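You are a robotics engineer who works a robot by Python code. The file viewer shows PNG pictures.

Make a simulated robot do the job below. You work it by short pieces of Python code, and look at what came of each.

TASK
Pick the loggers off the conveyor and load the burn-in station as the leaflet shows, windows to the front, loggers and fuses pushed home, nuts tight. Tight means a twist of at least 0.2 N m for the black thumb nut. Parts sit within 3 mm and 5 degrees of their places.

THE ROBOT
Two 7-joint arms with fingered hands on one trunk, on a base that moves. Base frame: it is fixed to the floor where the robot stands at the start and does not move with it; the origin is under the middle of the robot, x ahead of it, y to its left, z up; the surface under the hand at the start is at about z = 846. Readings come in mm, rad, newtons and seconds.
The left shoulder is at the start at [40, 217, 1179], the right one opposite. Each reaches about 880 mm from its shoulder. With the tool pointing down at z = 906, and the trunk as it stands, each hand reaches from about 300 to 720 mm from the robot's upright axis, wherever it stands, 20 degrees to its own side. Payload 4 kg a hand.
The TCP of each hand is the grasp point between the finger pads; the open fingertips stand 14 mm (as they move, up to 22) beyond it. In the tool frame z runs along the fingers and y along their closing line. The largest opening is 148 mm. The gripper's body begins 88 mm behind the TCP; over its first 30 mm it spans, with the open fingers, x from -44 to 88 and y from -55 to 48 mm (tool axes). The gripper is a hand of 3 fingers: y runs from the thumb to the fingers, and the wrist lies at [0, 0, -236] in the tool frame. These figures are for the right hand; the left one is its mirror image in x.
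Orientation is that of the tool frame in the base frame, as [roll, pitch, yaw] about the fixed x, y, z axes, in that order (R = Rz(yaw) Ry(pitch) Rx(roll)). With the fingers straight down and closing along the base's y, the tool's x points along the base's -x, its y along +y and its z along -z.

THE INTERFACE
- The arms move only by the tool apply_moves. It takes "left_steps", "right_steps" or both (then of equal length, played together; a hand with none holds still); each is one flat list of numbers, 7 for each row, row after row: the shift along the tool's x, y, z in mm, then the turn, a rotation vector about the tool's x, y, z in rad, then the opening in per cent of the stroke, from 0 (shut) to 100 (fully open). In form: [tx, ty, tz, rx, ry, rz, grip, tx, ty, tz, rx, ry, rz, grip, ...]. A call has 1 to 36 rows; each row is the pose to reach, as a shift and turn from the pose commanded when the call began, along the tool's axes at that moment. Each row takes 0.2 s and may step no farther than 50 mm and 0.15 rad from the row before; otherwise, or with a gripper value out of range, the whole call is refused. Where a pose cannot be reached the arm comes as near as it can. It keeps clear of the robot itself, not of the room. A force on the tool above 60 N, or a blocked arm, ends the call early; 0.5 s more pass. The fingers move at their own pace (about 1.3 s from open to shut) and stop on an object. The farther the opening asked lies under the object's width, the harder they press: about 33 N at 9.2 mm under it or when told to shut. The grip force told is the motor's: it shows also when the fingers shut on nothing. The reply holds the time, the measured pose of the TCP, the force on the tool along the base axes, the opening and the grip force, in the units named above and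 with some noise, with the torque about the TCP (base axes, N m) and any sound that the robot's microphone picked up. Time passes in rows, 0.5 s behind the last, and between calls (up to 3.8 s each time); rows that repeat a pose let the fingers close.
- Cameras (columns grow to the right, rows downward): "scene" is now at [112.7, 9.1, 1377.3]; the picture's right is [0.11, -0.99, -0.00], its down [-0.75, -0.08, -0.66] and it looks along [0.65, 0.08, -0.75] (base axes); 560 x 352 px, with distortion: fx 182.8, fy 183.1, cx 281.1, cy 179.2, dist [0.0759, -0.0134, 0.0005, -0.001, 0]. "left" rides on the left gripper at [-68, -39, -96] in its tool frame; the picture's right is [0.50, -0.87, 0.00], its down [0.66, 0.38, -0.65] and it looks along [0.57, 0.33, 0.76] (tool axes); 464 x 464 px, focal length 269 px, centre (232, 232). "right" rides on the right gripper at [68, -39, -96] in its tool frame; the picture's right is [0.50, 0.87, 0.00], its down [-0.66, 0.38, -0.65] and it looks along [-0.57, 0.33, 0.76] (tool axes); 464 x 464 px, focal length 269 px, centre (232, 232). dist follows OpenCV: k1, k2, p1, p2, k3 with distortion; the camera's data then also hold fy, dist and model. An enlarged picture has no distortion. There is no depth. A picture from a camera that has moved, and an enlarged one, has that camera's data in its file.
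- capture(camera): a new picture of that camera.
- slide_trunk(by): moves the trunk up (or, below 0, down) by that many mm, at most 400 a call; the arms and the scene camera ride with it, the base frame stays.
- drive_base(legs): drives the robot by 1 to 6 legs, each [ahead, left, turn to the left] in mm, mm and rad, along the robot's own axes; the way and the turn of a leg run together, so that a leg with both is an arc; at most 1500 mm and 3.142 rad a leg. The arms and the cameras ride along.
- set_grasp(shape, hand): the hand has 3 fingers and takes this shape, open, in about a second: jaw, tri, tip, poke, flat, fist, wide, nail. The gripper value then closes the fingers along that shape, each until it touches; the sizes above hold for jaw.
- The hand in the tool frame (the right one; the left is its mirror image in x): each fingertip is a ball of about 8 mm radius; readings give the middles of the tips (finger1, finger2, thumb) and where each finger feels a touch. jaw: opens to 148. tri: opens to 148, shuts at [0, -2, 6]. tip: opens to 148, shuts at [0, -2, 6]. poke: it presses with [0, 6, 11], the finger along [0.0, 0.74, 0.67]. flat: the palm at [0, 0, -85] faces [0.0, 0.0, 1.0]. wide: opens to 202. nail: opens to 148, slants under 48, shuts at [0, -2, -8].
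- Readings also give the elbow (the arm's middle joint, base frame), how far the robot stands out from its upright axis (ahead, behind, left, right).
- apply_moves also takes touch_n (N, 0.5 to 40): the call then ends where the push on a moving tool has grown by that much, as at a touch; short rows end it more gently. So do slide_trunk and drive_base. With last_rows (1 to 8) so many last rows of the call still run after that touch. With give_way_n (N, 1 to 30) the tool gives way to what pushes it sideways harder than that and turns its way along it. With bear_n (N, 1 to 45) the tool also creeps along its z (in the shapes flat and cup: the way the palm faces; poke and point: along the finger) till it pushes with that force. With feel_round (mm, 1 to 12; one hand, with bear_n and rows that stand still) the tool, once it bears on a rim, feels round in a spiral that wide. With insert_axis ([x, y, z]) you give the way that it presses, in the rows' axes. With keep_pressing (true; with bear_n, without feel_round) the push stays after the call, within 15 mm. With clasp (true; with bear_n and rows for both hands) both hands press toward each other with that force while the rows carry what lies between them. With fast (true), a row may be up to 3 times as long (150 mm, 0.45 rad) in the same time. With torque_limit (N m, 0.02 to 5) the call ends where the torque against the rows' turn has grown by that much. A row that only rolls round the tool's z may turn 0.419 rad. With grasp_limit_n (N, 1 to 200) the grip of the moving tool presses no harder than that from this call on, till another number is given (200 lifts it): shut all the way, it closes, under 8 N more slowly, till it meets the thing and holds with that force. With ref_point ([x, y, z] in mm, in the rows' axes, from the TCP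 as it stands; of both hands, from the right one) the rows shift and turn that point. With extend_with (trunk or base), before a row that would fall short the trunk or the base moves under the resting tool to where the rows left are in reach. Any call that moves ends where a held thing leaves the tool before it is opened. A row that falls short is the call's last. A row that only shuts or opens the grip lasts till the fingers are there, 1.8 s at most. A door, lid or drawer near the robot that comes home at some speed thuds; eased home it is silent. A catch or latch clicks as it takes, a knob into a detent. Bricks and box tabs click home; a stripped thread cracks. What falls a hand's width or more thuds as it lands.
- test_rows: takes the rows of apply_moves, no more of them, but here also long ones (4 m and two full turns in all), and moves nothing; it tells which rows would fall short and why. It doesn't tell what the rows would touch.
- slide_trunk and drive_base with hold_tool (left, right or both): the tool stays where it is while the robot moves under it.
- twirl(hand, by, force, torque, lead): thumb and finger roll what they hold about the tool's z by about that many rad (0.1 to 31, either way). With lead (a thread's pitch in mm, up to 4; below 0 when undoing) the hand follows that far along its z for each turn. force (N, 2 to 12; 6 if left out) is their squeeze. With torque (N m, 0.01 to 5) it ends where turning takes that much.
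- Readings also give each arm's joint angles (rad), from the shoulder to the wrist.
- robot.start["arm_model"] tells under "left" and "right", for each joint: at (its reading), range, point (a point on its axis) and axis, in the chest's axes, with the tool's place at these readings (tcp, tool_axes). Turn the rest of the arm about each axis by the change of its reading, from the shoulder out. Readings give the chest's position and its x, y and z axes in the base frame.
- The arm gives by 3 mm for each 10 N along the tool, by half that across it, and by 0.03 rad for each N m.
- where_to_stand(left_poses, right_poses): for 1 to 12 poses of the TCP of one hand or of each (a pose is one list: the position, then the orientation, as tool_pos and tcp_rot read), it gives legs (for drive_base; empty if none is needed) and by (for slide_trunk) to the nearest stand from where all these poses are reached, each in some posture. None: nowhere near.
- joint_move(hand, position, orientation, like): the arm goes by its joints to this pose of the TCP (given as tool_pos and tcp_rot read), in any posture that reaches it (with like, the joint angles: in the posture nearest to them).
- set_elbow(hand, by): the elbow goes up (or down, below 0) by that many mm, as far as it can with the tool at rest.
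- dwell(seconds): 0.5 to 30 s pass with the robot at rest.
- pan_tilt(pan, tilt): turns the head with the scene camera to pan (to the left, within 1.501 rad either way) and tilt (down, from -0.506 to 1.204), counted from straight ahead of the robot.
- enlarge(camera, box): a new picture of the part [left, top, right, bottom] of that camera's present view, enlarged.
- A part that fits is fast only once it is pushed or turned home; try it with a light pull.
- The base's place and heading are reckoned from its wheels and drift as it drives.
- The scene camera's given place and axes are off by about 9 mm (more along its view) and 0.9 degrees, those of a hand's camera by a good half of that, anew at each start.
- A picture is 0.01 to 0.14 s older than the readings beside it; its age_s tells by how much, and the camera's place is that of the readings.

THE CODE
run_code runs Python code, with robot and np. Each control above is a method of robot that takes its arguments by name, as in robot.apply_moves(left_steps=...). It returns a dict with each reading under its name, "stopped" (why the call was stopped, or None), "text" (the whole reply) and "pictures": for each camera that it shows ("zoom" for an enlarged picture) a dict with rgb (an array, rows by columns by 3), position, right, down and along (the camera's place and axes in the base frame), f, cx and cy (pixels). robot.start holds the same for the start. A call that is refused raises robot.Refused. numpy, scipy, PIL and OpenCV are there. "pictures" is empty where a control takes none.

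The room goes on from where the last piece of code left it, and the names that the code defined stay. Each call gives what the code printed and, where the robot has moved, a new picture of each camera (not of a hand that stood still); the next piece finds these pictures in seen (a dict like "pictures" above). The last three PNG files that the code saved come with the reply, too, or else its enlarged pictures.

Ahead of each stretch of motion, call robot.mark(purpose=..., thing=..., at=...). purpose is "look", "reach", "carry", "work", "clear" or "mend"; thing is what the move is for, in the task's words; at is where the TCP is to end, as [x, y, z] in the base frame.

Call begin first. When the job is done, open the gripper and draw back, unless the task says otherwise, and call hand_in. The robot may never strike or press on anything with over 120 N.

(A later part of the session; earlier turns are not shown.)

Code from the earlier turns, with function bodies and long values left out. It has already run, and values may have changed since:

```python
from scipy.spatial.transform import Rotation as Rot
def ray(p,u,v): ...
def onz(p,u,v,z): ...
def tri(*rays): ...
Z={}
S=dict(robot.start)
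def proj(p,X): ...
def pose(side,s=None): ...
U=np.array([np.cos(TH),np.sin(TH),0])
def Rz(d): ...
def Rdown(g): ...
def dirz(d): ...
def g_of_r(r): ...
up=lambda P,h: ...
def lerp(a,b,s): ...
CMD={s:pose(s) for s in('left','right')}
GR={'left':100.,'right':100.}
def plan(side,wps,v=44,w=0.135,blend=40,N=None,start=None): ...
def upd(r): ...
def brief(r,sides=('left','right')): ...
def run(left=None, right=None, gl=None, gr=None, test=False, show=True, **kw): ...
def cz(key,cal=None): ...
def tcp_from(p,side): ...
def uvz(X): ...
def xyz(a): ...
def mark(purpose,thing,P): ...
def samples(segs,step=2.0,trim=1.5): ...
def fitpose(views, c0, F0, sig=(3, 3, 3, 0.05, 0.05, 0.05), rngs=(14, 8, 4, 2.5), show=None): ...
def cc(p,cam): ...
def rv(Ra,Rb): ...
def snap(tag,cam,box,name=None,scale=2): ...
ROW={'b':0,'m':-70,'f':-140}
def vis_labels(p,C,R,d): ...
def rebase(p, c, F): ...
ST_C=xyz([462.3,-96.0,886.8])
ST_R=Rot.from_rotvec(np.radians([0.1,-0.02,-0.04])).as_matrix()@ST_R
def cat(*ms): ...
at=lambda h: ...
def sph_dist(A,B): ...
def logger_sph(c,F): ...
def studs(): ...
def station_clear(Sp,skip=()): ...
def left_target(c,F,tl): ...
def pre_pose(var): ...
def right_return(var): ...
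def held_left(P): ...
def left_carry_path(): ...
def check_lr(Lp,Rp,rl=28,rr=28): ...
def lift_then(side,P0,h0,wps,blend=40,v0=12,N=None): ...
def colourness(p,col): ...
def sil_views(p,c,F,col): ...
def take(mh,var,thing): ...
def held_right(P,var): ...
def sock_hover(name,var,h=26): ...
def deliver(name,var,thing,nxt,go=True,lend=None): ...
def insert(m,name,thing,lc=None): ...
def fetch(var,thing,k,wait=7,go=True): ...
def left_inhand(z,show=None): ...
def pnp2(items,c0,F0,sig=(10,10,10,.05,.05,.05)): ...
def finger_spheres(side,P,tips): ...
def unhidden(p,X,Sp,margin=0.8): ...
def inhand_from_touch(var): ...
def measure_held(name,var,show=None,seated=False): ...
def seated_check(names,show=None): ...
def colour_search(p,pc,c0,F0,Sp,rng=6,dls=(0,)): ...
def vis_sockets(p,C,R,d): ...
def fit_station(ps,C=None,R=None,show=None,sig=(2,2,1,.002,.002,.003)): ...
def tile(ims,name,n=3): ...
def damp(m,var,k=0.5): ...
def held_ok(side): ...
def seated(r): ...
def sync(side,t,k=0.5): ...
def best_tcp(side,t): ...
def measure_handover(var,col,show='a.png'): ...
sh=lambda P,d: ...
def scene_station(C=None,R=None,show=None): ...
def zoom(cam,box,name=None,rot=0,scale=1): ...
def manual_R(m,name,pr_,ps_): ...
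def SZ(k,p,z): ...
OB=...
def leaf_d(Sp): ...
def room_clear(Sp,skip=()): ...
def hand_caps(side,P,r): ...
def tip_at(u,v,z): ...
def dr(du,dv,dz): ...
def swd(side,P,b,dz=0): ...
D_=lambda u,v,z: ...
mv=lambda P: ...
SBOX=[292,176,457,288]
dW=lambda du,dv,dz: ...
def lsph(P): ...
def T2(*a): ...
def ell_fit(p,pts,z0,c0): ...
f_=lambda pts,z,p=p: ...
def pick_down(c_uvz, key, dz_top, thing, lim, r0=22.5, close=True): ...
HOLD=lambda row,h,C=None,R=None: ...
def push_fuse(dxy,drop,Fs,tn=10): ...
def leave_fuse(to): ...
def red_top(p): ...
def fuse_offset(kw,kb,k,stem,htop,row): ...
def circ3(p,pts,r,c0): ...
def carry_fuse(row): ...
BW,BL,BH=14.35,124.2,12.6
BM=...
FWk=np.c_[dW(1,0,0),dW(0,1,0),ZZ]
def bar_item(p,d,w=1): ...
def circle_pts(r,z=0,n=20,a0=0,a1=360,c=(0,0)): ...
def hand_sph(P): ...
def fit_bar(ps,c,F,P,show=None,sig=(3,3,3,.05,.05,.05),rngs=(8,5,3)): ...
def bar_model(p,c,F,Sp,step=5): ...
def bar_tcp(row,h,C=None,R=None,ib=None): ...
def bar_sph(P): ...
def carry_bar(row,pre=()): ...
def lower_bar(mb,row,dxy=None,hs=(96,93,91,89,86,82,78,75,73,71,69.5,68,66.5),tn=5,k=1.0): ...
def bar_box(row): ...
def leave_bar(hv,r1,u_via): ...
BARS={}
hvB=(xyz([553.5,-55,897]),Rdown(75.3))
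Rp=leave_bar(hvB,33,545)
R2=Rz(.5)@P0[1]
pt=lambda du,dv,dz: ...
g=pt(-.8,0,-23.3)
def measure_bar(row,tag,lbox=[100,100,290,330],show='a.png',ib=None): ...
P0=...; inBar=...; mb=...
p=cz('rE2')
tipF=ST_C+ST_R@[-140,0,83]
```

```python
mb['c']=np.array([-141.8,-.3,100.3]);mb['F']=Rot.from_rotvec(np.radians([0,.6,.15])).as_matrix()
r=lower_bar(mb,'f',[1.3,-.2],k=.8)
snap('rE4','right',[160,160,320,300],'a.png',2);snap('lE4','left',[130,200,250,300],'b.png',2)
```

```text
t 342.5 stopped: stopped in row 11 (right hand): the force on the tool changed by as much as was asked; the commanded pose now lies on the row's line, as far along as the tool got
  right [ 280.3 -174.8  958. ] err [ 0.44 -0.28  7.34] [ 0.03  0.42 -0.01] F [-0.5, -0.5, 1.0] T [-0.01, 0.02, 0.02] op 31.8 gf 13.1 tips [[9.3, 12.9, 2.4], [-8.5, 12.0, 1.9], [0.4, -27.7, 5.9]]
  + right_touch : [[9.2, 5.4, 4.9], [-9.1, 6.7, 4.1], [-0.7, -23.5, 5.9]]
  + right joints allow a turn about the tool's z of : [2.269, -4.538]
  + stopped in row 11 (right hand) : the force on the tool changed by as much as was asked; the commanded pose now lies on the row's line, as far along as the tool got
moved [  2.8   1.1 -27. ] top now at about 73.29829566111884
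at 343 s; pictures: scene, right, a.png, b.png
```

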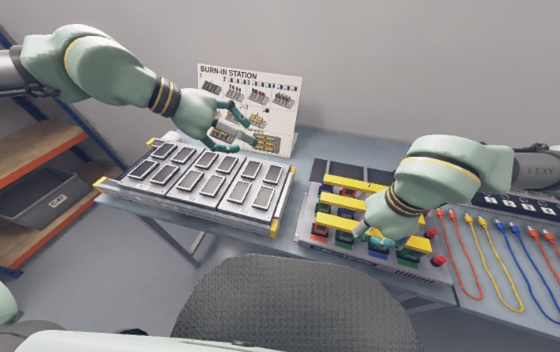

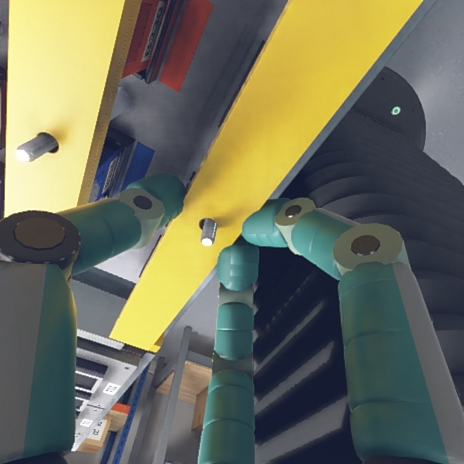

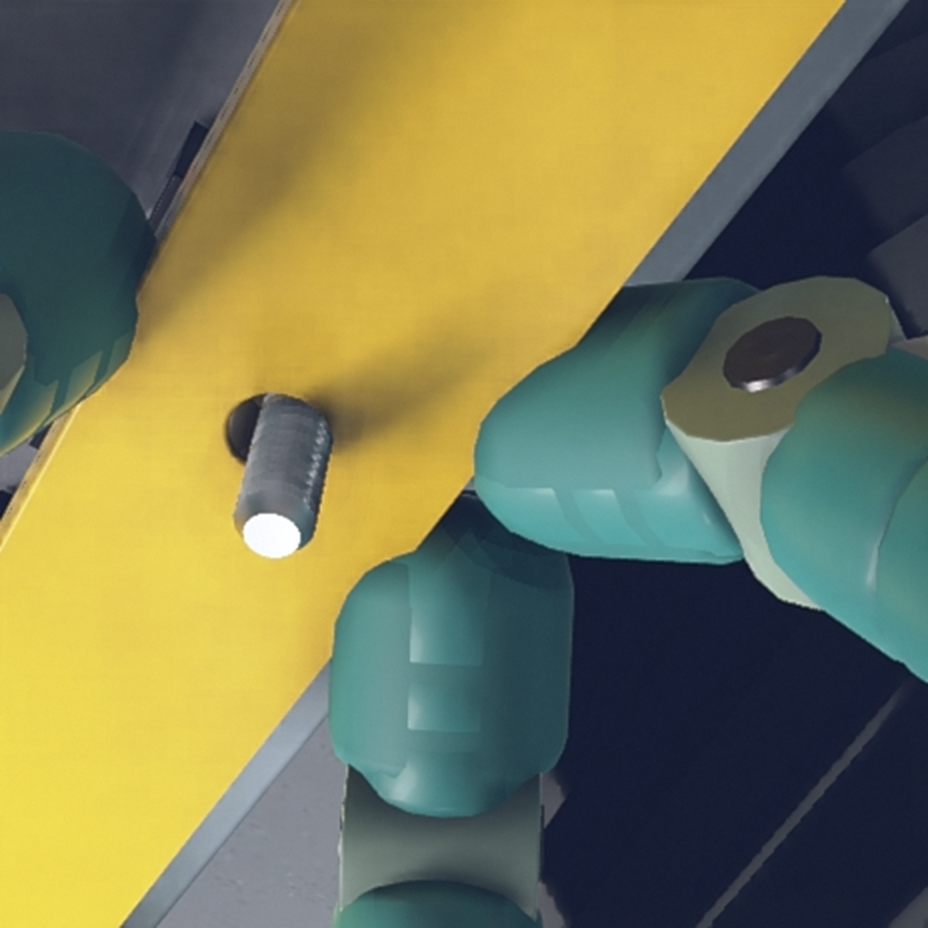

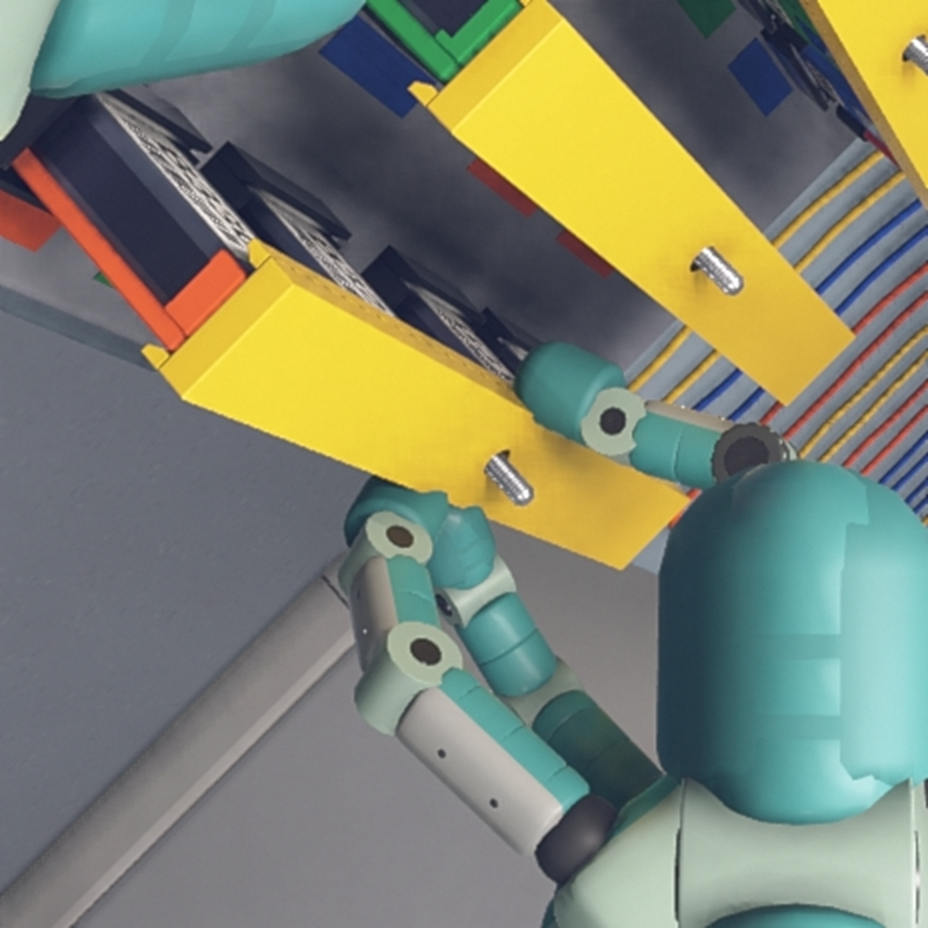

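```python
p=cz('rn1');topv=[(650,146),(789,193),(844,319),(808,482),(703,630),(556,737),(402,775),(278,738),(212,632),(223,484),(320,322),(476,194)];botv=[(528,105),(366,152),(220,273),(133,429),(125,570)]
for z in(862,863,864,865): s=ell_fit(p,topv,z,None);print('top',z,uvz(np.r_[s[0][:2],z]),s[0][2],s[1])
for z in(849,850,851,852,853): s=ell_fit(p,botv,z,None);print('bot',z,uvz(np.r_[s[0][:2],z]),s[0][2],s[1])
print('hole',ell_fit(p,[(437,500),(455,455),(500,415),(555,400),(595,420),(603,455),(585,505),(545,545),(495,562),(450,548)],864,None))
print('vertex azimuths',[round(np.degrees(np.arctan2(*(SZ('rn1',q,864)-uvz(np.r_[ell_fit(p,topv,864,None)[0][:2],864]))[[1,0]]))%30,1) for q in topv])
p=cz('rn2')
for nm,pts in(('nut2',[(643,170),(725,199),(768,264),(762,346),(712,418),(634,470),(424,398),(423,326),(468,246),(550,186)]),('nut3',[(70,770),(85,826),(133,863),(202,875),(273,861),(331,823),(94,712)])):
    s=ell_fit(p,pts,864,None);c_=uvz(np.r_[s[0][:2],864]);print(nm,c_,s,[round(np.degrees(np.arctan2(*(SZ('rn2',q,864)-c_)[[1,0]]))%30,1) for q in pts])
print(robot.twirl.__doc__,robot.set_grasp.__doc__)
```

```text
top 862 [ 560.87 -219.88  862.  ] 13.07 0.11
top 863 [ 560.96 -220.57  863.  ] 12.97 0.11
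top 864 [ 561.05 -221.25  864.  ] 12.88 0.1
top 865 [ 561.14 -221.93  865.  ] 12.78 0.1
bot 849 [ 560.6  -217.95  849.  ] 13.26 0.02
bot 850 [ 560.69 -218.58  850.  ] 13.17 0.02
bot 851 [ 560.78 -219.22  851.  ] 13.08 0.02
bot 852 [ 560.86 -219.85  852.  ] 12.99 0.02
bot 853 [ 560.95 -220.49  853.  ] 12.9 0.02
hole (array([ 484.69, -358.81,    3.4 ]), np.float64(0.1))
vertex azimuths [np.float64(0.8), np.float64(0.1), np.float64(30.0), np.float64(29.8), np.float64(0.7), np.float64(1.1), np.float64(1.0), np.float64(0.5), np.float64(29.7), np.float64(0.3), np.float64(0.4), np.float64(0.7)]
nut2 [ 606.49 -235.3   864.  ] (array([ 524.92, -384.25,   12.81]), np.float64(0.1)) [np.float64(26.5), np.float64(26.2), np.float64(26.3), np.float64(26.3), np.float64(27.2), np.float64(26.6), np.float64(23.4), np.float64(26.0), np.float64(25.9), np.float64(25.5)]
nut3 [ 655.07 -235.63  864.  ] (array([ 571.76, -397.14,   12.79]), np.float64(0.12)) [np.float64(29.7), np.float64(0.5), np.float64(29.9), np.float64(0.3), np.float64(0.7), np.float64(0.8), np.float64(29.0)]
None None
at 343 s; pictures: none, as the robot has not moved
```

```python
OB['barf']=bar_box('f');OB.pop('bars',None)
NU={1:np.array([561.1,-221.4,864.3]),2:np.array([606.5,-235.5,864.3]),3:np.array([655.1,-235.8,864.3])}
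RN=Rdown(30);P0=CMD['right'];mid=(xyz([345,-108,1004]),lerp(P0,(P0[0],RN),.2)[1]);hvN=(xyz(NU[1]+[0,1,24]),RN)
Rp=[P0,P0,up(P0,6)]+plan('right',[up(P0,42),mid],start=up(P0,6),blend=20,v=30)
Rp2=plan('right',[(xyz([520,-205,1000]),lerp(mid,hvN,.8)[1]),(xyz([560,-220,935]),RN),hvN],start=mid,blend=[45,20],v=40)
print([room_clear(hand_caps('right',P,33)) for P in Rp[3:]],room_clear(hand_caps('right',mid,82)),[room_clear(hand_caps('right',P,r_)) for P,r_ in zip(Rp2,np.interp(range(len(Rp2)),[1,7],[82,27]))],room_clear(hand_caps('right',up(hvN,-23),27),('table',)))
rt=run(None,Rp+Rp2,None,g_of_r(33),test=True)
```

```text
[('barf', 3), ('barf', 20), ('loggers', 27), ('loggers', 28)] ('barf', 28) [('barf', 27), ('barf', 26), ('barm', 28), ('loggers', 23), ('barb', 27), ('barb', 15), ('barb', 21), ('barb', 22), ('barb', 22), ('deck', 20)] ('deck', 8)
every row is in reach
at 343 s; pictures: scene
```

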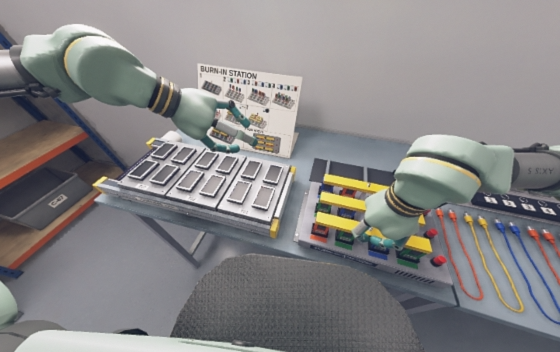

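```python
mark('clear','yellow bar',mid);r=run(None,Rp,None,g_of_r(33))
mark('reach','black thumb nut',hvN)
r=robot.set_grasp(shape='tip',hand='right');upd(r);GR['right']=100;brief(r,['right']);print(S['right_shape'])
r=run(None,Rp2,None,g_of_r(27))
snap('rN1','right',[175,125,275,225],'a.png',2);snap('sN1','scene',SBOX,'b.png',2)
```

```text
t 345.1 stopped: None
  right [ 306.4 -193.1 1001.7] err [ 1.11  0.51 -2.3 ] [0.03 0.34 0.24] F [-0.1, -0.2, 0.0] T [0.01, -0.01, 0.04] op 49.2 gf 0.0 tips [[28.9, 16.1, 6.0], [-29.5, 15.4, 5.6], [-0.4, -33.1, 6.5]]
  + right joints allow a turn about the tool's z of : [2.269, -4.363]
t 346.0 stopped: None
  right [ 306.2 -193.2 1001.5] err [ 0.91  0.41 -2.5 ] [0.03 0.34 0.24] F [-0.1, -0.1, 0.3] T [-0.01, 0.02, -0.01] op 140.3 gf 0.1 tips [[69.9, 39.9, 5.6], [-71.0, 39.2, 6.2], [-0.6, -81.0, 6.3]]
tip
t 349.3 stopped: None
  right [ 484.8 -355.5  884.4] err [-0.14  2.61 -3.9 ] [-0.1   0.47  0.17] F [-0.4, 0.4, 0.5] T [0.07, 0.01, 0.0] op 38.2 gf 0.0 tips [[23.7, 12.6, 6.1], [-23.0, 13.3, 6.3], [0.0, -27.2, 6.2]]
  + right joints allow a turn about the tool's z of : [2.269, -4.014]
at 349 s; pictures: scene, right, a.png, b.png
```

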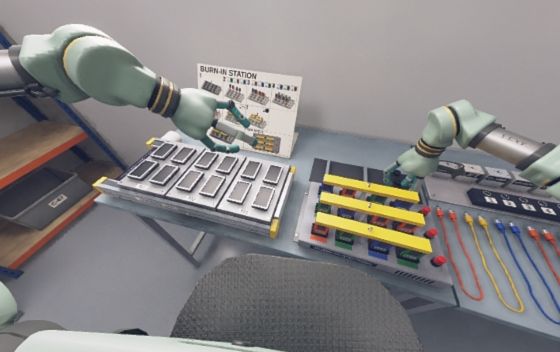

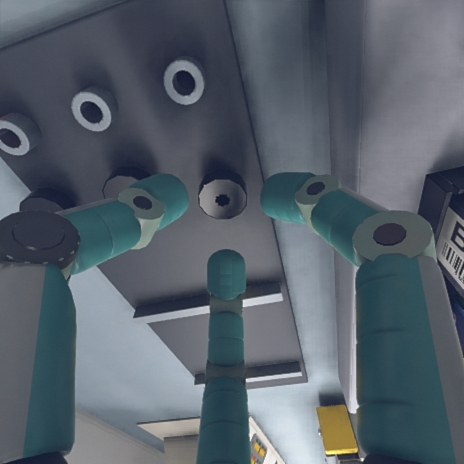

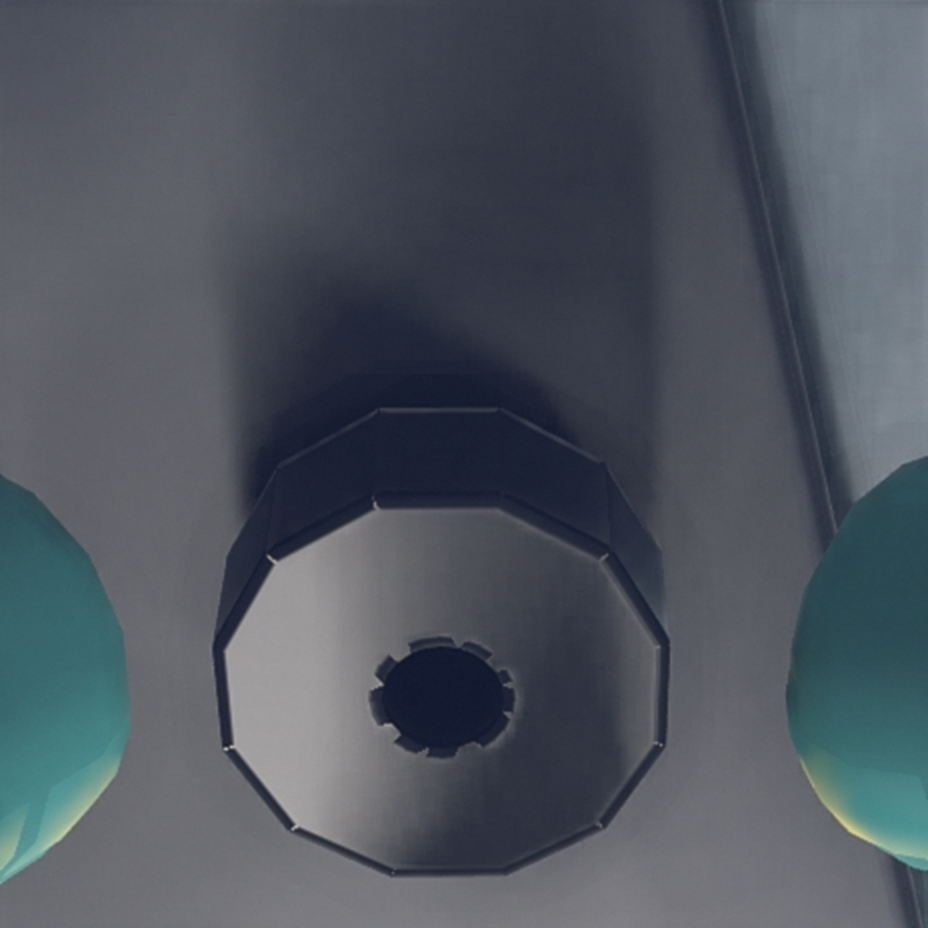

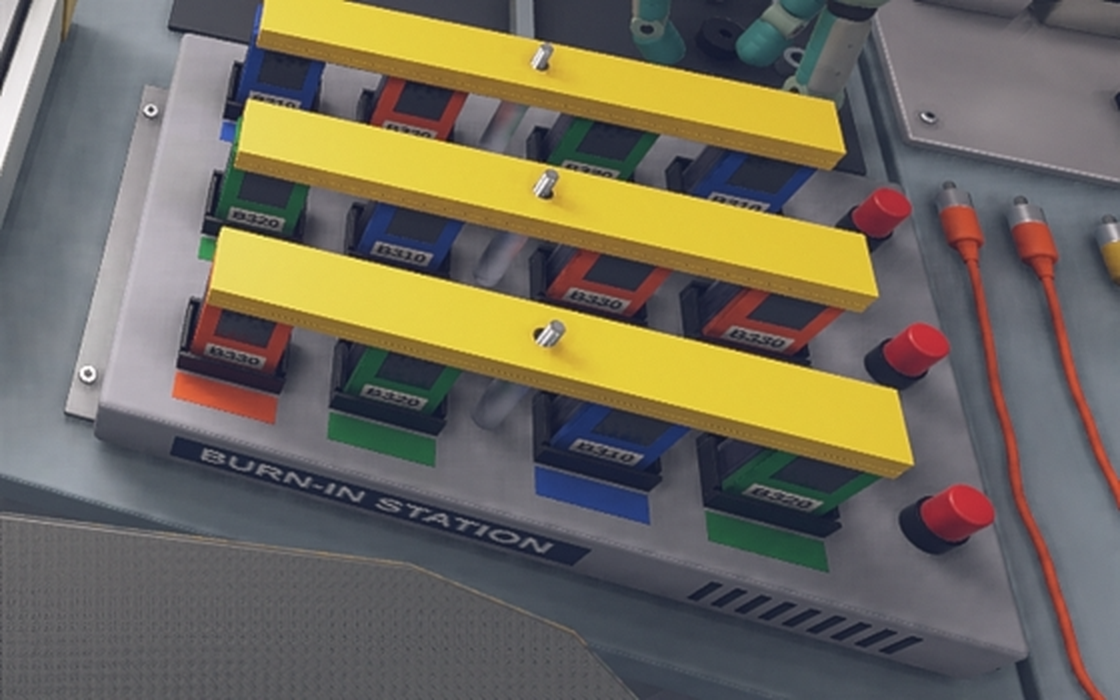

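```python
def check_bars(tag,show='b.png'):
    snap('s'+tag,'scene',[300,168,452,285]);p=cz('s'+tag);cS,FS,q1=fit_station([p],ST_C+2*U);s_=rebase(p,cS,FS);ims=[]
    for row in 'bmf':
        P,Tn=cat(samples([(BM['nl'],BM['nr']),(BM['nlb'],BM['nrb']),(BM['fl'],BM['fr'])],5,2),samples([(BM['fl'],BM['nl']),(BM['fr'],BM['nr'])],3,2))
        c,F,q=fitpose([(s_,(P,Tn))],np.array([ROW[row],0,72.3]),np.eye(3),sig=(2,2,.3,.02,.02,.02),rngs=(4,3,2));print(row,c-[ROW[row],0,0],np.degrees(Rot.from_matrix(F).as_rotvec()),q)
check_bars('F1')
RNUT=12.86
def nut_from(key,pts,c0):
    c,e=circ3(cz(key),(np.array(pts)+.5)/2,RNUT,c0);az=np.degrees(np.angle(np.mean([np.exp(12j*np.arctan2(*(uvz(onz(cz(key),(x+.5)/2,(y+.5)/2,c[2]))-uvz(c))[[1,0]])) for x,y in pts])))/12
    return c,e,az
c,e,az=nut_from('rN1',[(374,496),(503,494),(610,553),(670,645),(666,745),(606,828),(507,877),(391,877),(291,830),(221,748),(213,648),(266,556)],xyz(NU[1]))
print(uvz(c),e,az,uvz(tcp_from(Z['rN1'],'right')[0]),uvz(pose('right')[0]),uvz(CMD['right'][0]))
print('bottom',[ (z,uvz(np.r_[ell_fit(cz('rN1'),[(277,467),(380,408),(499,407),(604,462),(663,552),(227,556)],z,None)[0][:2],z]).round(1)) for z in(852,854,856)])
snap('lN1','left',[250,140,290,180],'a.png',2)
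```

```text
b [-4.87  0.8  77.4 ] [ 0.6  -0.15  0.28] (0.07, 165, 165)
m [-4.6   1.2  77.06] [ 0.52 -0.08  0.36] (0.06, 165, 165)
f [-2.15  2.69 77.37] [ 0.72 -0.04  0.27] (0.06, 165, 165)
[ 560.74 -219.54  863.17] 0.18 0.2246299650588207 [ 559.83 -218.02  884.17] [ 560.29 -217.91  884.4 ] [ 561.1 -220.4  888.3]
bottom [(852, array([ 561. , -218.7,  852. ])), (854, array([ 560.6, -219.9,  854. ])), (856, array([ 560.2, -221. ,  856. ]))]
at 349 s; pictures: a.png
```

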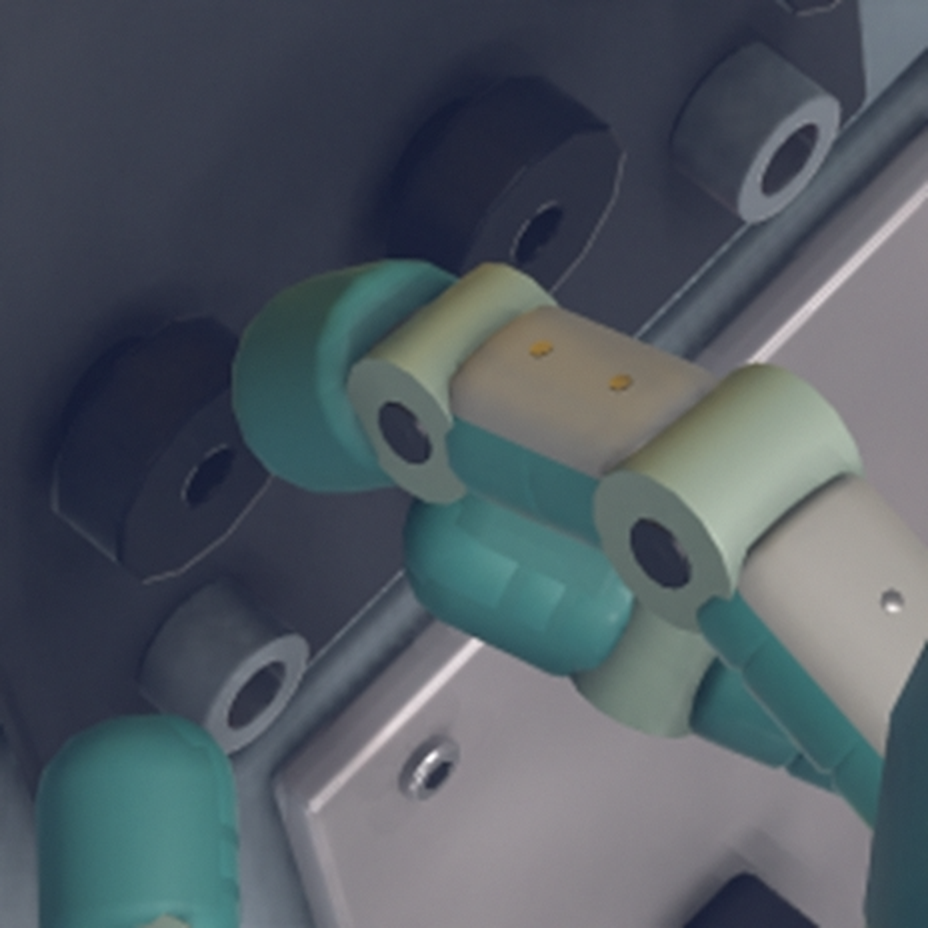

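```python
t=tcp_from(Z['rN1'],'right')[0];P0=CMD['right'];gN=np.r_[c[:2],c[2]+2.0];d=gN-t-0.3*(P0[0]-pose('right')[0]);print(d)
Rp=[(P0[0]+np.r_[d[:2]*a,d[2]*b],P0[1]) for a,b in((.7,.25),(1,.6),(1,.88),(1,1))]
mark('reach','black thumb nut',Rp[-1]);r=run(None,Rp,None,GR['right'])
snap('rN2','right',[175,165,275,265],'a.png',2);print(uvz(tcp_from(Z['rN2'],'right')[0]),uvz(pose('right')[0]),uvz(gN))
```

```text
[  0.44  -0.92 -20.17]
t 350.5 stopped: None
  right [ 485.6 -358.   866.1] err [ 0.22  1.03 -2.03] [-0.1   0.47  0.17] F [-0.1, -0.1, -0.2] T [0.01, 0.01, -0.02] op 38.2 gf 0.1 tips [[23.7, 12.6, 6.1], [-22.9, 13.6, 5.7], [0.0, -27.2, 6.2]]
  + right joints allow a turn about the tool's z of : [2.269, -4.014]
[ 559.64 -220.36  865.04] [ 561.71 -220.12  866.1 ] [ 560.74 -219.54  865.17]
at 351 s; pictures: scene, right, a.png
```

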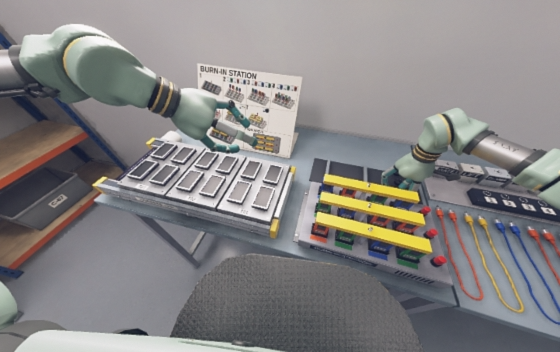

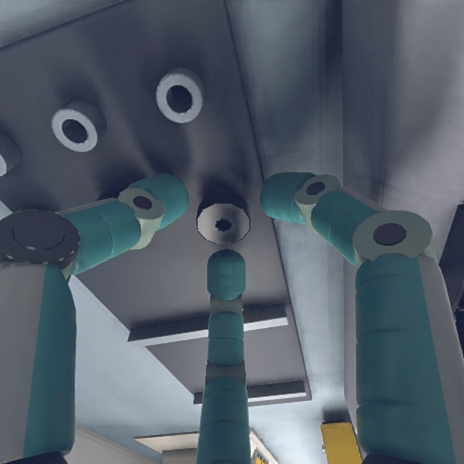

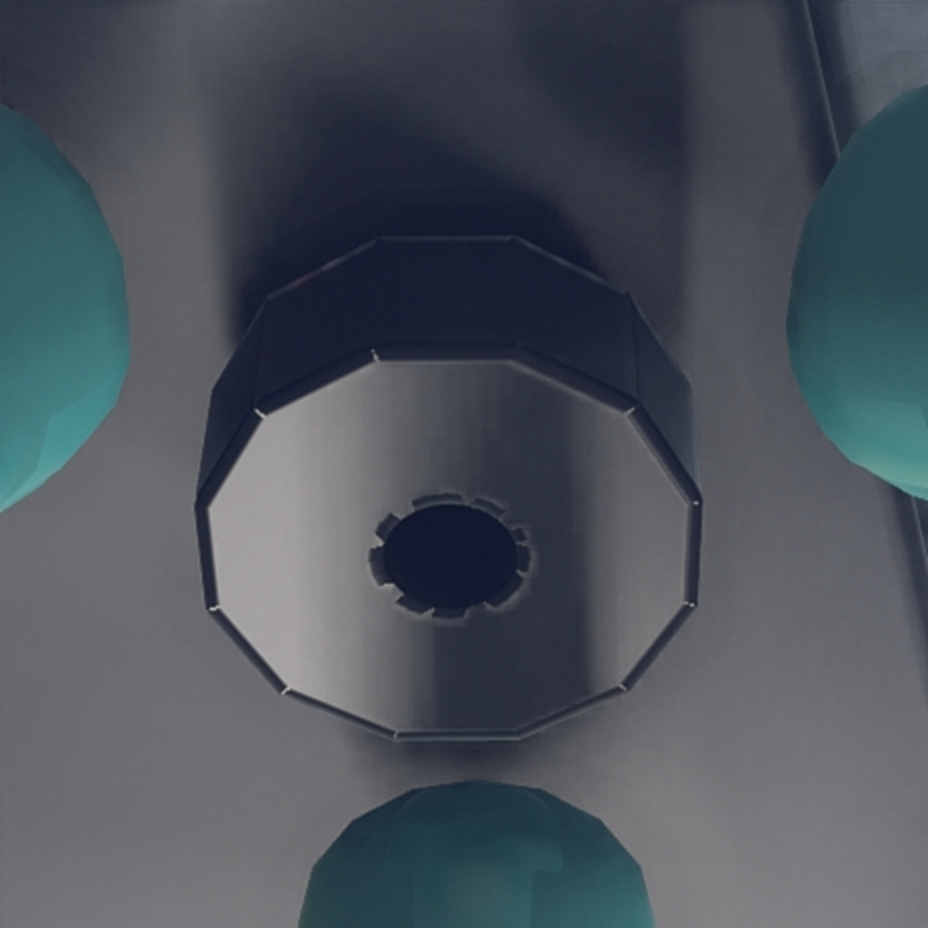

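```python
c2,e,az=nut_from('rN2',[(373,347),(519,345),(637,406),(703,502),(698,604),(629,691),(521,740),(394,740),(280,694),(206,609),(195,503),(253,408)],xyz(NU[1]))
t,R=tcp_from(Z['rN2'],'right');print('nut top in tool',R.T@(c2-t),e,az)
P0=CMD['right'];d=np.r_[(c2-t)[:2]*.7,np.clip(c2[2]+1.6-t[2],-2,0)];g=(P0[0]+d,P0[1]);print(d)
r=run(None,[g,g],None,[GR['right'],0],grasp_limit_n=12)
snap('rN3','right',[175,165,275,265],'a.png',2)
```

```text
nut top in tool [-0.16 -0.65  2.05] 0.14 0.3109380969117311
[ 0.31 -0.34 -0.45]
t 352.2 stopped: None
  right [ 485.2 -358.4  865.9] err [-0.49  0.97 -1.78] [-0.1   0.47  0.17] F [-0.3, -1.0, 0.3] T [-0.02, 0.01, -0.01] op 21.4 gf 12.2 tips [[15.1, 8.4, 6.2], [-15.8, 10.1, 5.4], [-0.6, -17.6, 4.7]]
  + right_touch : [[10.9, 6.2, 5.9], [-11.2, 7.9, 4.3], [-2.2, -11.6, 4.7]]
  + right joints allow a turn about the tool's z of : [2.269, -4.014]
at 352 s; pictures: scene, right, a.png
```

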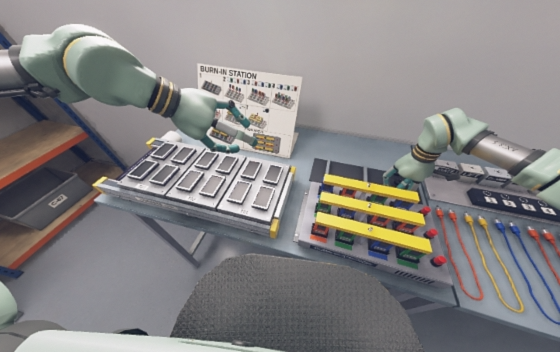

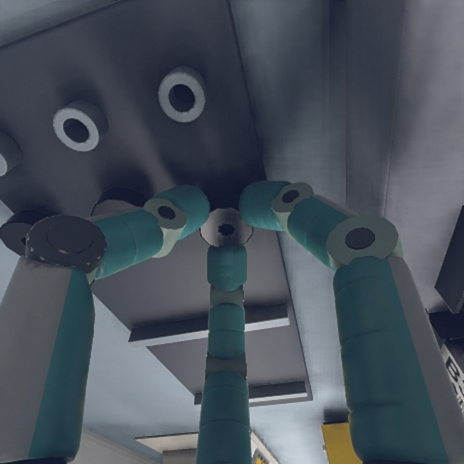

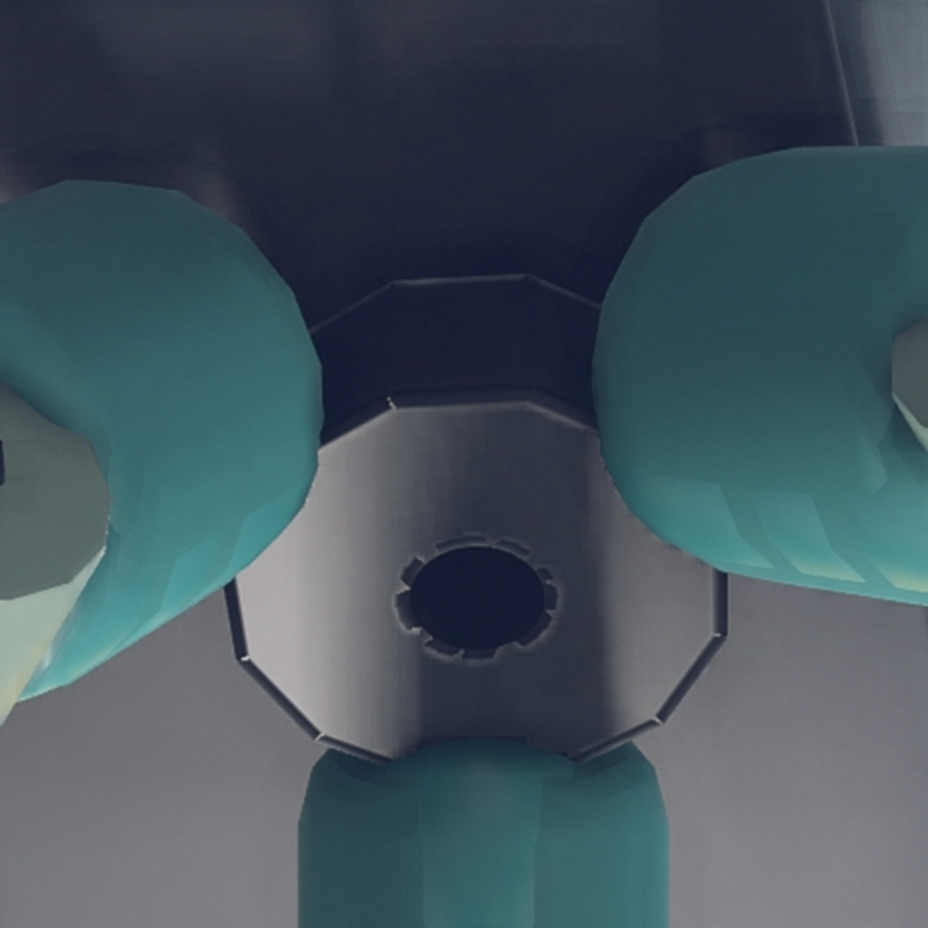

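```python
STUD=lambda row,h:ST_C+ST_R@np.array([ROW[row],0,h])
def carry_nut(row,gam=90):
    P0=CMD['right'];Rg=Rdown(gam);hv=(STUD(row,106)+dW(.3,.6,0),Rg);u0=uvz(P0[0]);zt=hv[0][2]+8
    pre=[up(P0,3),up(P0,11)];d=(P0[0]-hv[0])[:2];d/=np.linalg.norm(d)
    Rp=pre+plan('right',[(xyz([min(u0[0],max(u0[0]-25,555)),u0[1]+15,zt+4]),lerp(P0,hv,.45)[1]),(np.r_[hv[0][:2]+d*14,zt],Rg),hv],start=pre[-1],blend=[50,10],v=36)
    cl=[room_clear(np.r_[hand_caps('right',P,18),[np.r_[P[0]-[0,0,7],8.5]]],('table',)) for P in Rp];print(len(Rp),[x[1] for x in cl])
    rt=run(None,Rp+[up(hv,-22)],None,0,test=True)
    if 'every row' in rt['text'] and min(x[1] for x in cl)>3:
        mark('carry','black thumb nut',hv);return run(None,Rp,None,0)
r=carry_nut('b')
snap('rN4','right',[175,150,275,250],'a.png',2);snap('lN4','left',[230,165,280,215],'b.png',2);snap('sN4','scene',[355,160,405,200],'c.png',2)
```

```text
13 [16, 21, 28, 27, 41, 53, 54, 49, 39, 30, 20, 14, 9]
every row is in reach
t 355.4 stopped: None
  right [ 422.7 -209.1  989.3] err [ 0.59  2.96 -3.5 ] [0.29 0.66 0.16] F [0.4, 0.8, 0.2] T [0.03, 0.0, -0.01] op 21.0 gf 12.3 tips [[13.4, 9.0, 5.3], [-17.4, 9.9, 6.2], [-0.6, -17.6, 4.7]]
  + right_touch : [[8.7, 6.9, 5.4], [-12.3, 7.2, 5.6], [-0.8, -11.7, 4.9]]
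  + right joints allow a turn about the tool's z of : [3.142, -3.491]
at 355 s; pictures: scene, right, a.png, b.png, c.png
```

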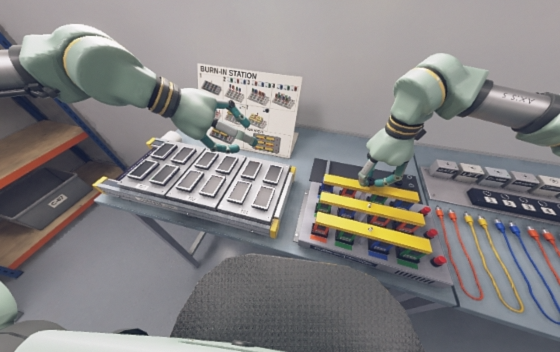

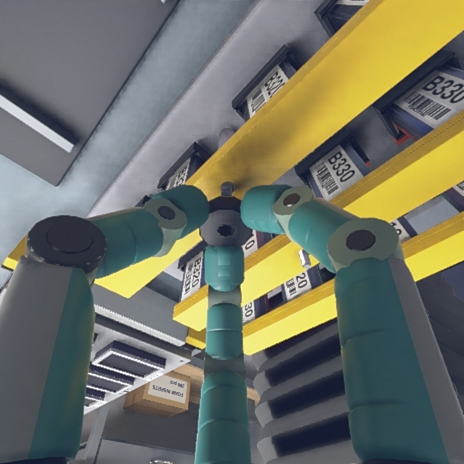

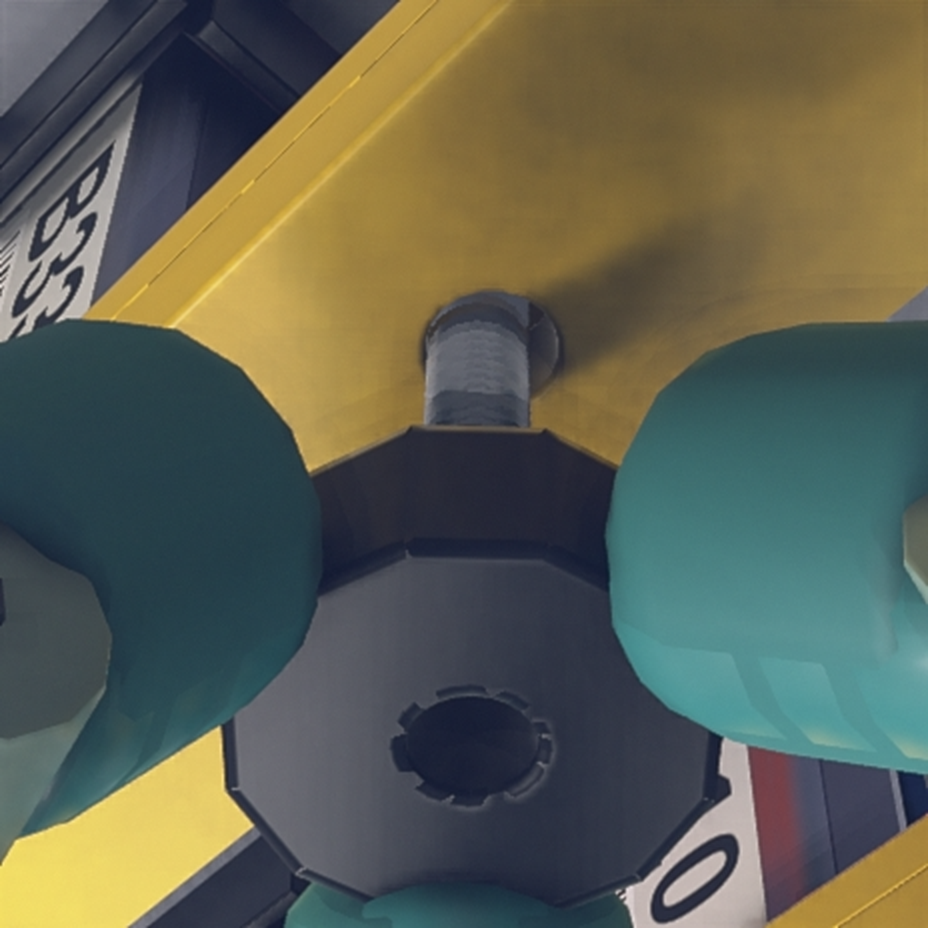

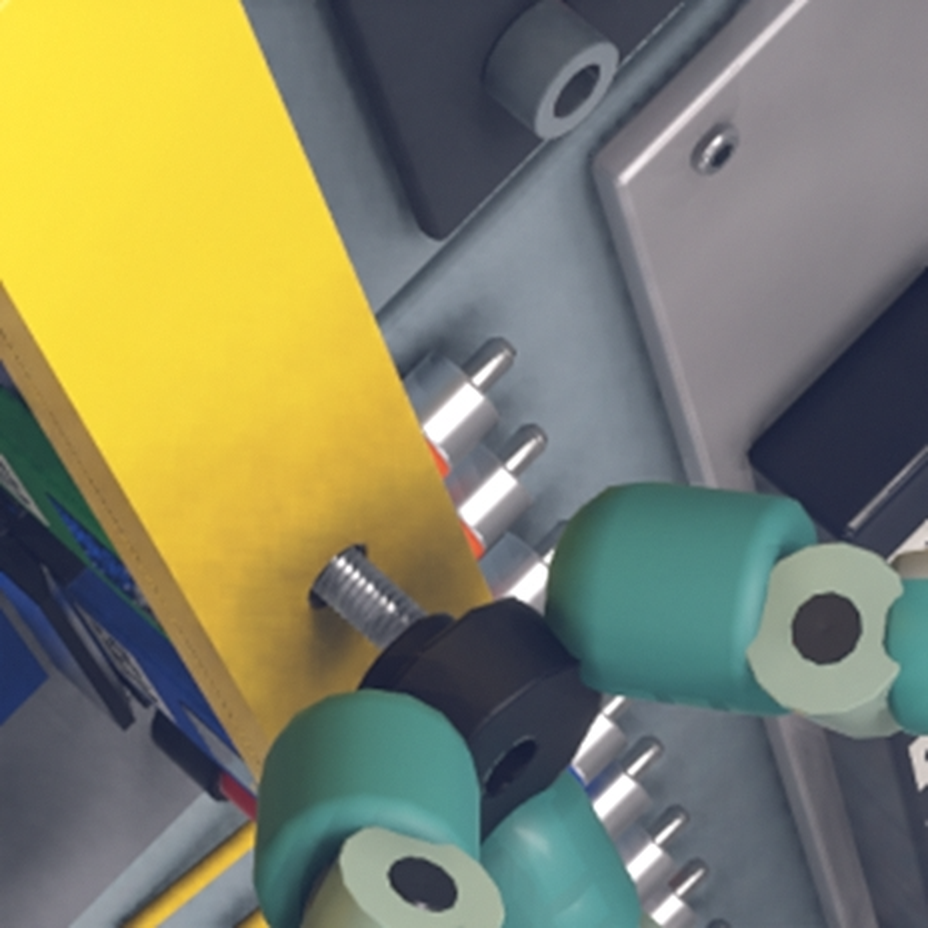

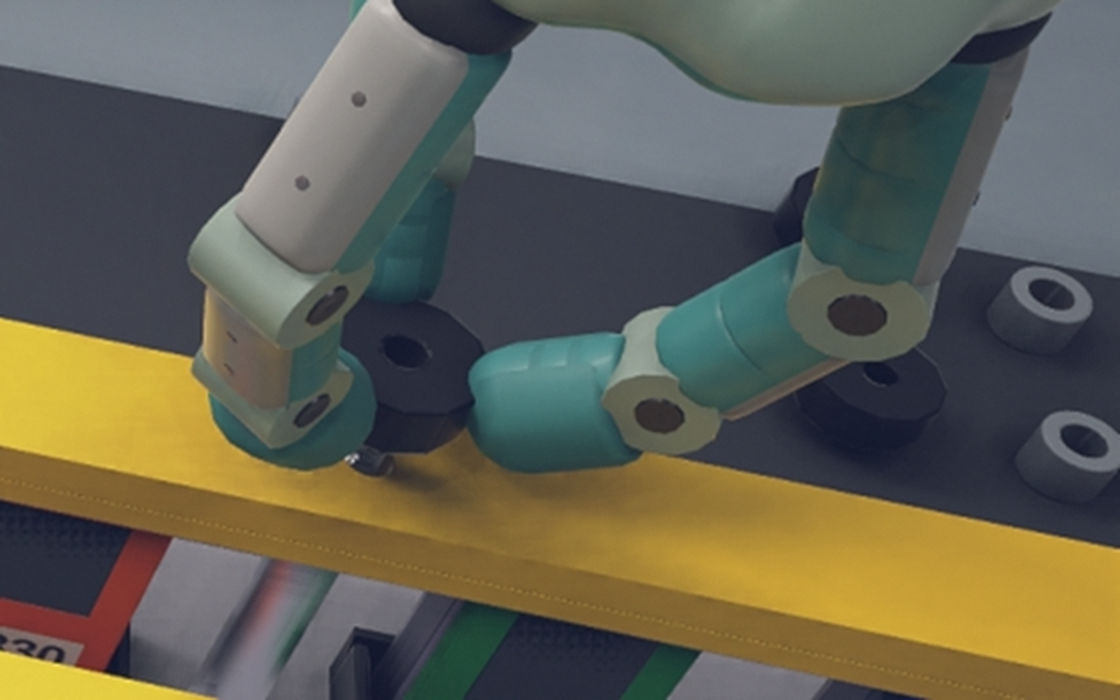

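```python
def rel_ray(key,pn,pb,row,hb=72.3):
    # ray to the nut's point, with the camera shifted so that it sees the stud's foot where it is
    p=cz(key);B=STUD(row,hb);o,d=ray(p,(pb[0]+.5)/2,(pb[1]+.5)/2);sft=B-(o+d*((B-o)@d));o2,d2=ray(p,(pn[0]+.5)/2,(pn[1]+.5)/2);return (o2+sft,d2),sft
def nut_vs_stud(row,views):
    rs_=[rel_ray(k,a_,b_,row) for k,a_,b_ in views];print('shifts',[s_.round(1).tolist() for _,s_ in rs_])
    for idx in([0,1],[0,2],[1,2],[0,1,2])[(0 if len(views)>2 else 0):(4 if len(views)>2 else 1)]:
        X,e=tri(*[rs_[i][0] for i in idx]);print(idx,ST_R.T@(X-STUD(row,0)),np.round(e,2))
    return ST_R.T@(X-STUD(row,0))
def nut_pnp(key,top,bot,gam):
    # vertices by their tool azimuth, from the one left of the camera's side
    p=cz(key);t,R=tcp_from(Z[key],'right');X=[];uv=[]
    c0=t+R@[0,0,1.5];F0=Rz(gam)
    V=lambda k,z:np.r_[RNUT*dirz(15+30*k)[:2],z]
    for pts,z in((top,0),(bot,-9.8)):
        for q in pts:
            k=min(range(12),key=lambda k:np.linalg.norm(proj(p,c0+F0@V(k,z))[0]*2-q));X.append(V(k,z));uv.append(q)
    c,F,e=pnp2([(p,X,uv,1)],c0,F0,sig=(5,5,5,.1,.1,.2));n=ST_R.T@F[:,2]
    print('pnp',np.abs(e).max().round(1),'in tool',R.T@(c-t),'axis leans',np.degrees(n[:2]),'in tool',np.degrees((R.T@F[:,2])[:2]));return c,F
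cN,FN=nut_pnp('rN4',[(406,541),(551,548),(712,803),(643,873),(299,877),(227,792)],[(413,426),(546,429)],90)
print('by the hand',ST_R.T@(cN-STUD('b',0)),'stud foot by the hand',ST_R.T@(onz(cz('rN4'),478.5/2,352.5/2,STUD('b',72.3)[2])-STUD('b',0)))
X=nut_vs_stud('b',[('rN4',(472,747),(478,352)),('lN4',(509,766),(340,578)),('sN4',(405,351),(370,461))])
```

```text
pnp 2.9 in tool [-1.95  1.68  1.4 ] axis leans [-0.34 -0.06] in tool [-0.1   0.93]
by the hand [ -1.39   4.76 101.31] stud foot by the hand [ 2.01  1.15 72.3 ]
shifts [[-2.2, -0.7, 0.2], [0.4, -0.0, -0.1], [-1.1, -0.2, -0.8]]
[0, 1] [ -3.48   4.29 100.52] [0.4 0.4]
[0, 2] [ -3.17   4.36 101.36] [0.63 0.63]
[1, 2] [ -2.9    4.86 100.91] [0.46 0.46]
[0, 1, 2] [ -3.17   4.49 100.89] [0.7  0.45 0.73]
at 355 s; pictures: none, as the robot has not moved
```

```python
P0=CMD['right'];d=ST_R@[3.2,-4.5,0];z0=pose('right')[0];pt=lambda a_,h:(P0[0]+d*a_-[0,0,h],P0[1])
mark('carry','black thumb nut',pt(1,4))
r=run(None,[pt(.6,-.3),pt(1,0),pt(1,1),pt(1,2.5),pt(1,4),pt(1,5.5),pt(1,7),pt(1,8.5),pt(1,10)],None,0,touch_n=2.5)
if r['stopped']: CMD['right']=(CMD['right'][0],P0[1])
print('moved',ST_R.T@(pose('right')[0]-z0))
snap('rN5','right',[175,150,275,250],'a.png',2);snap('lN5','left',[235,185,270,220],'b.png',2);snap('sN5','scene',[355,160,405,200],'c.png',2)
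```

```text
t 357.4 stopped: stopped in row 7 (right hand): the force on the tool changed by as much as was asked; the commanded pose now lies on the row's line, as far along as the tool got
  right [ 425.  -215.3  987.5] err [0.94 1.93 4.71] [0.23 0.26 0.16] F [-0.3, -0.1, 1.3] T [0.02, 0.01, -0.01] op 20.6 gf 11.9 tips [[13.5, 9.1, 6.5], [-17.4, 9.9, 6.2], [-0.6, -17.6, 4.7]]
  + right_touch : [[8.2, 7.4, 5.4], [-11.8, 7.1, 6.5], [-1.3, -12.1, 4.9]]
  + right joints allow a turn about the tool's z of : [3.142, -3.491]
  + stopped in row 7 (right hand) : the force on the tool changed by as much as was asked; the commanded pose now lies on the row's line, as far along as the tool got
moved [ 3.8  -5.41 -1.79]
at 357 s; pictures: scene, right, a.png, b.png, c.png
```

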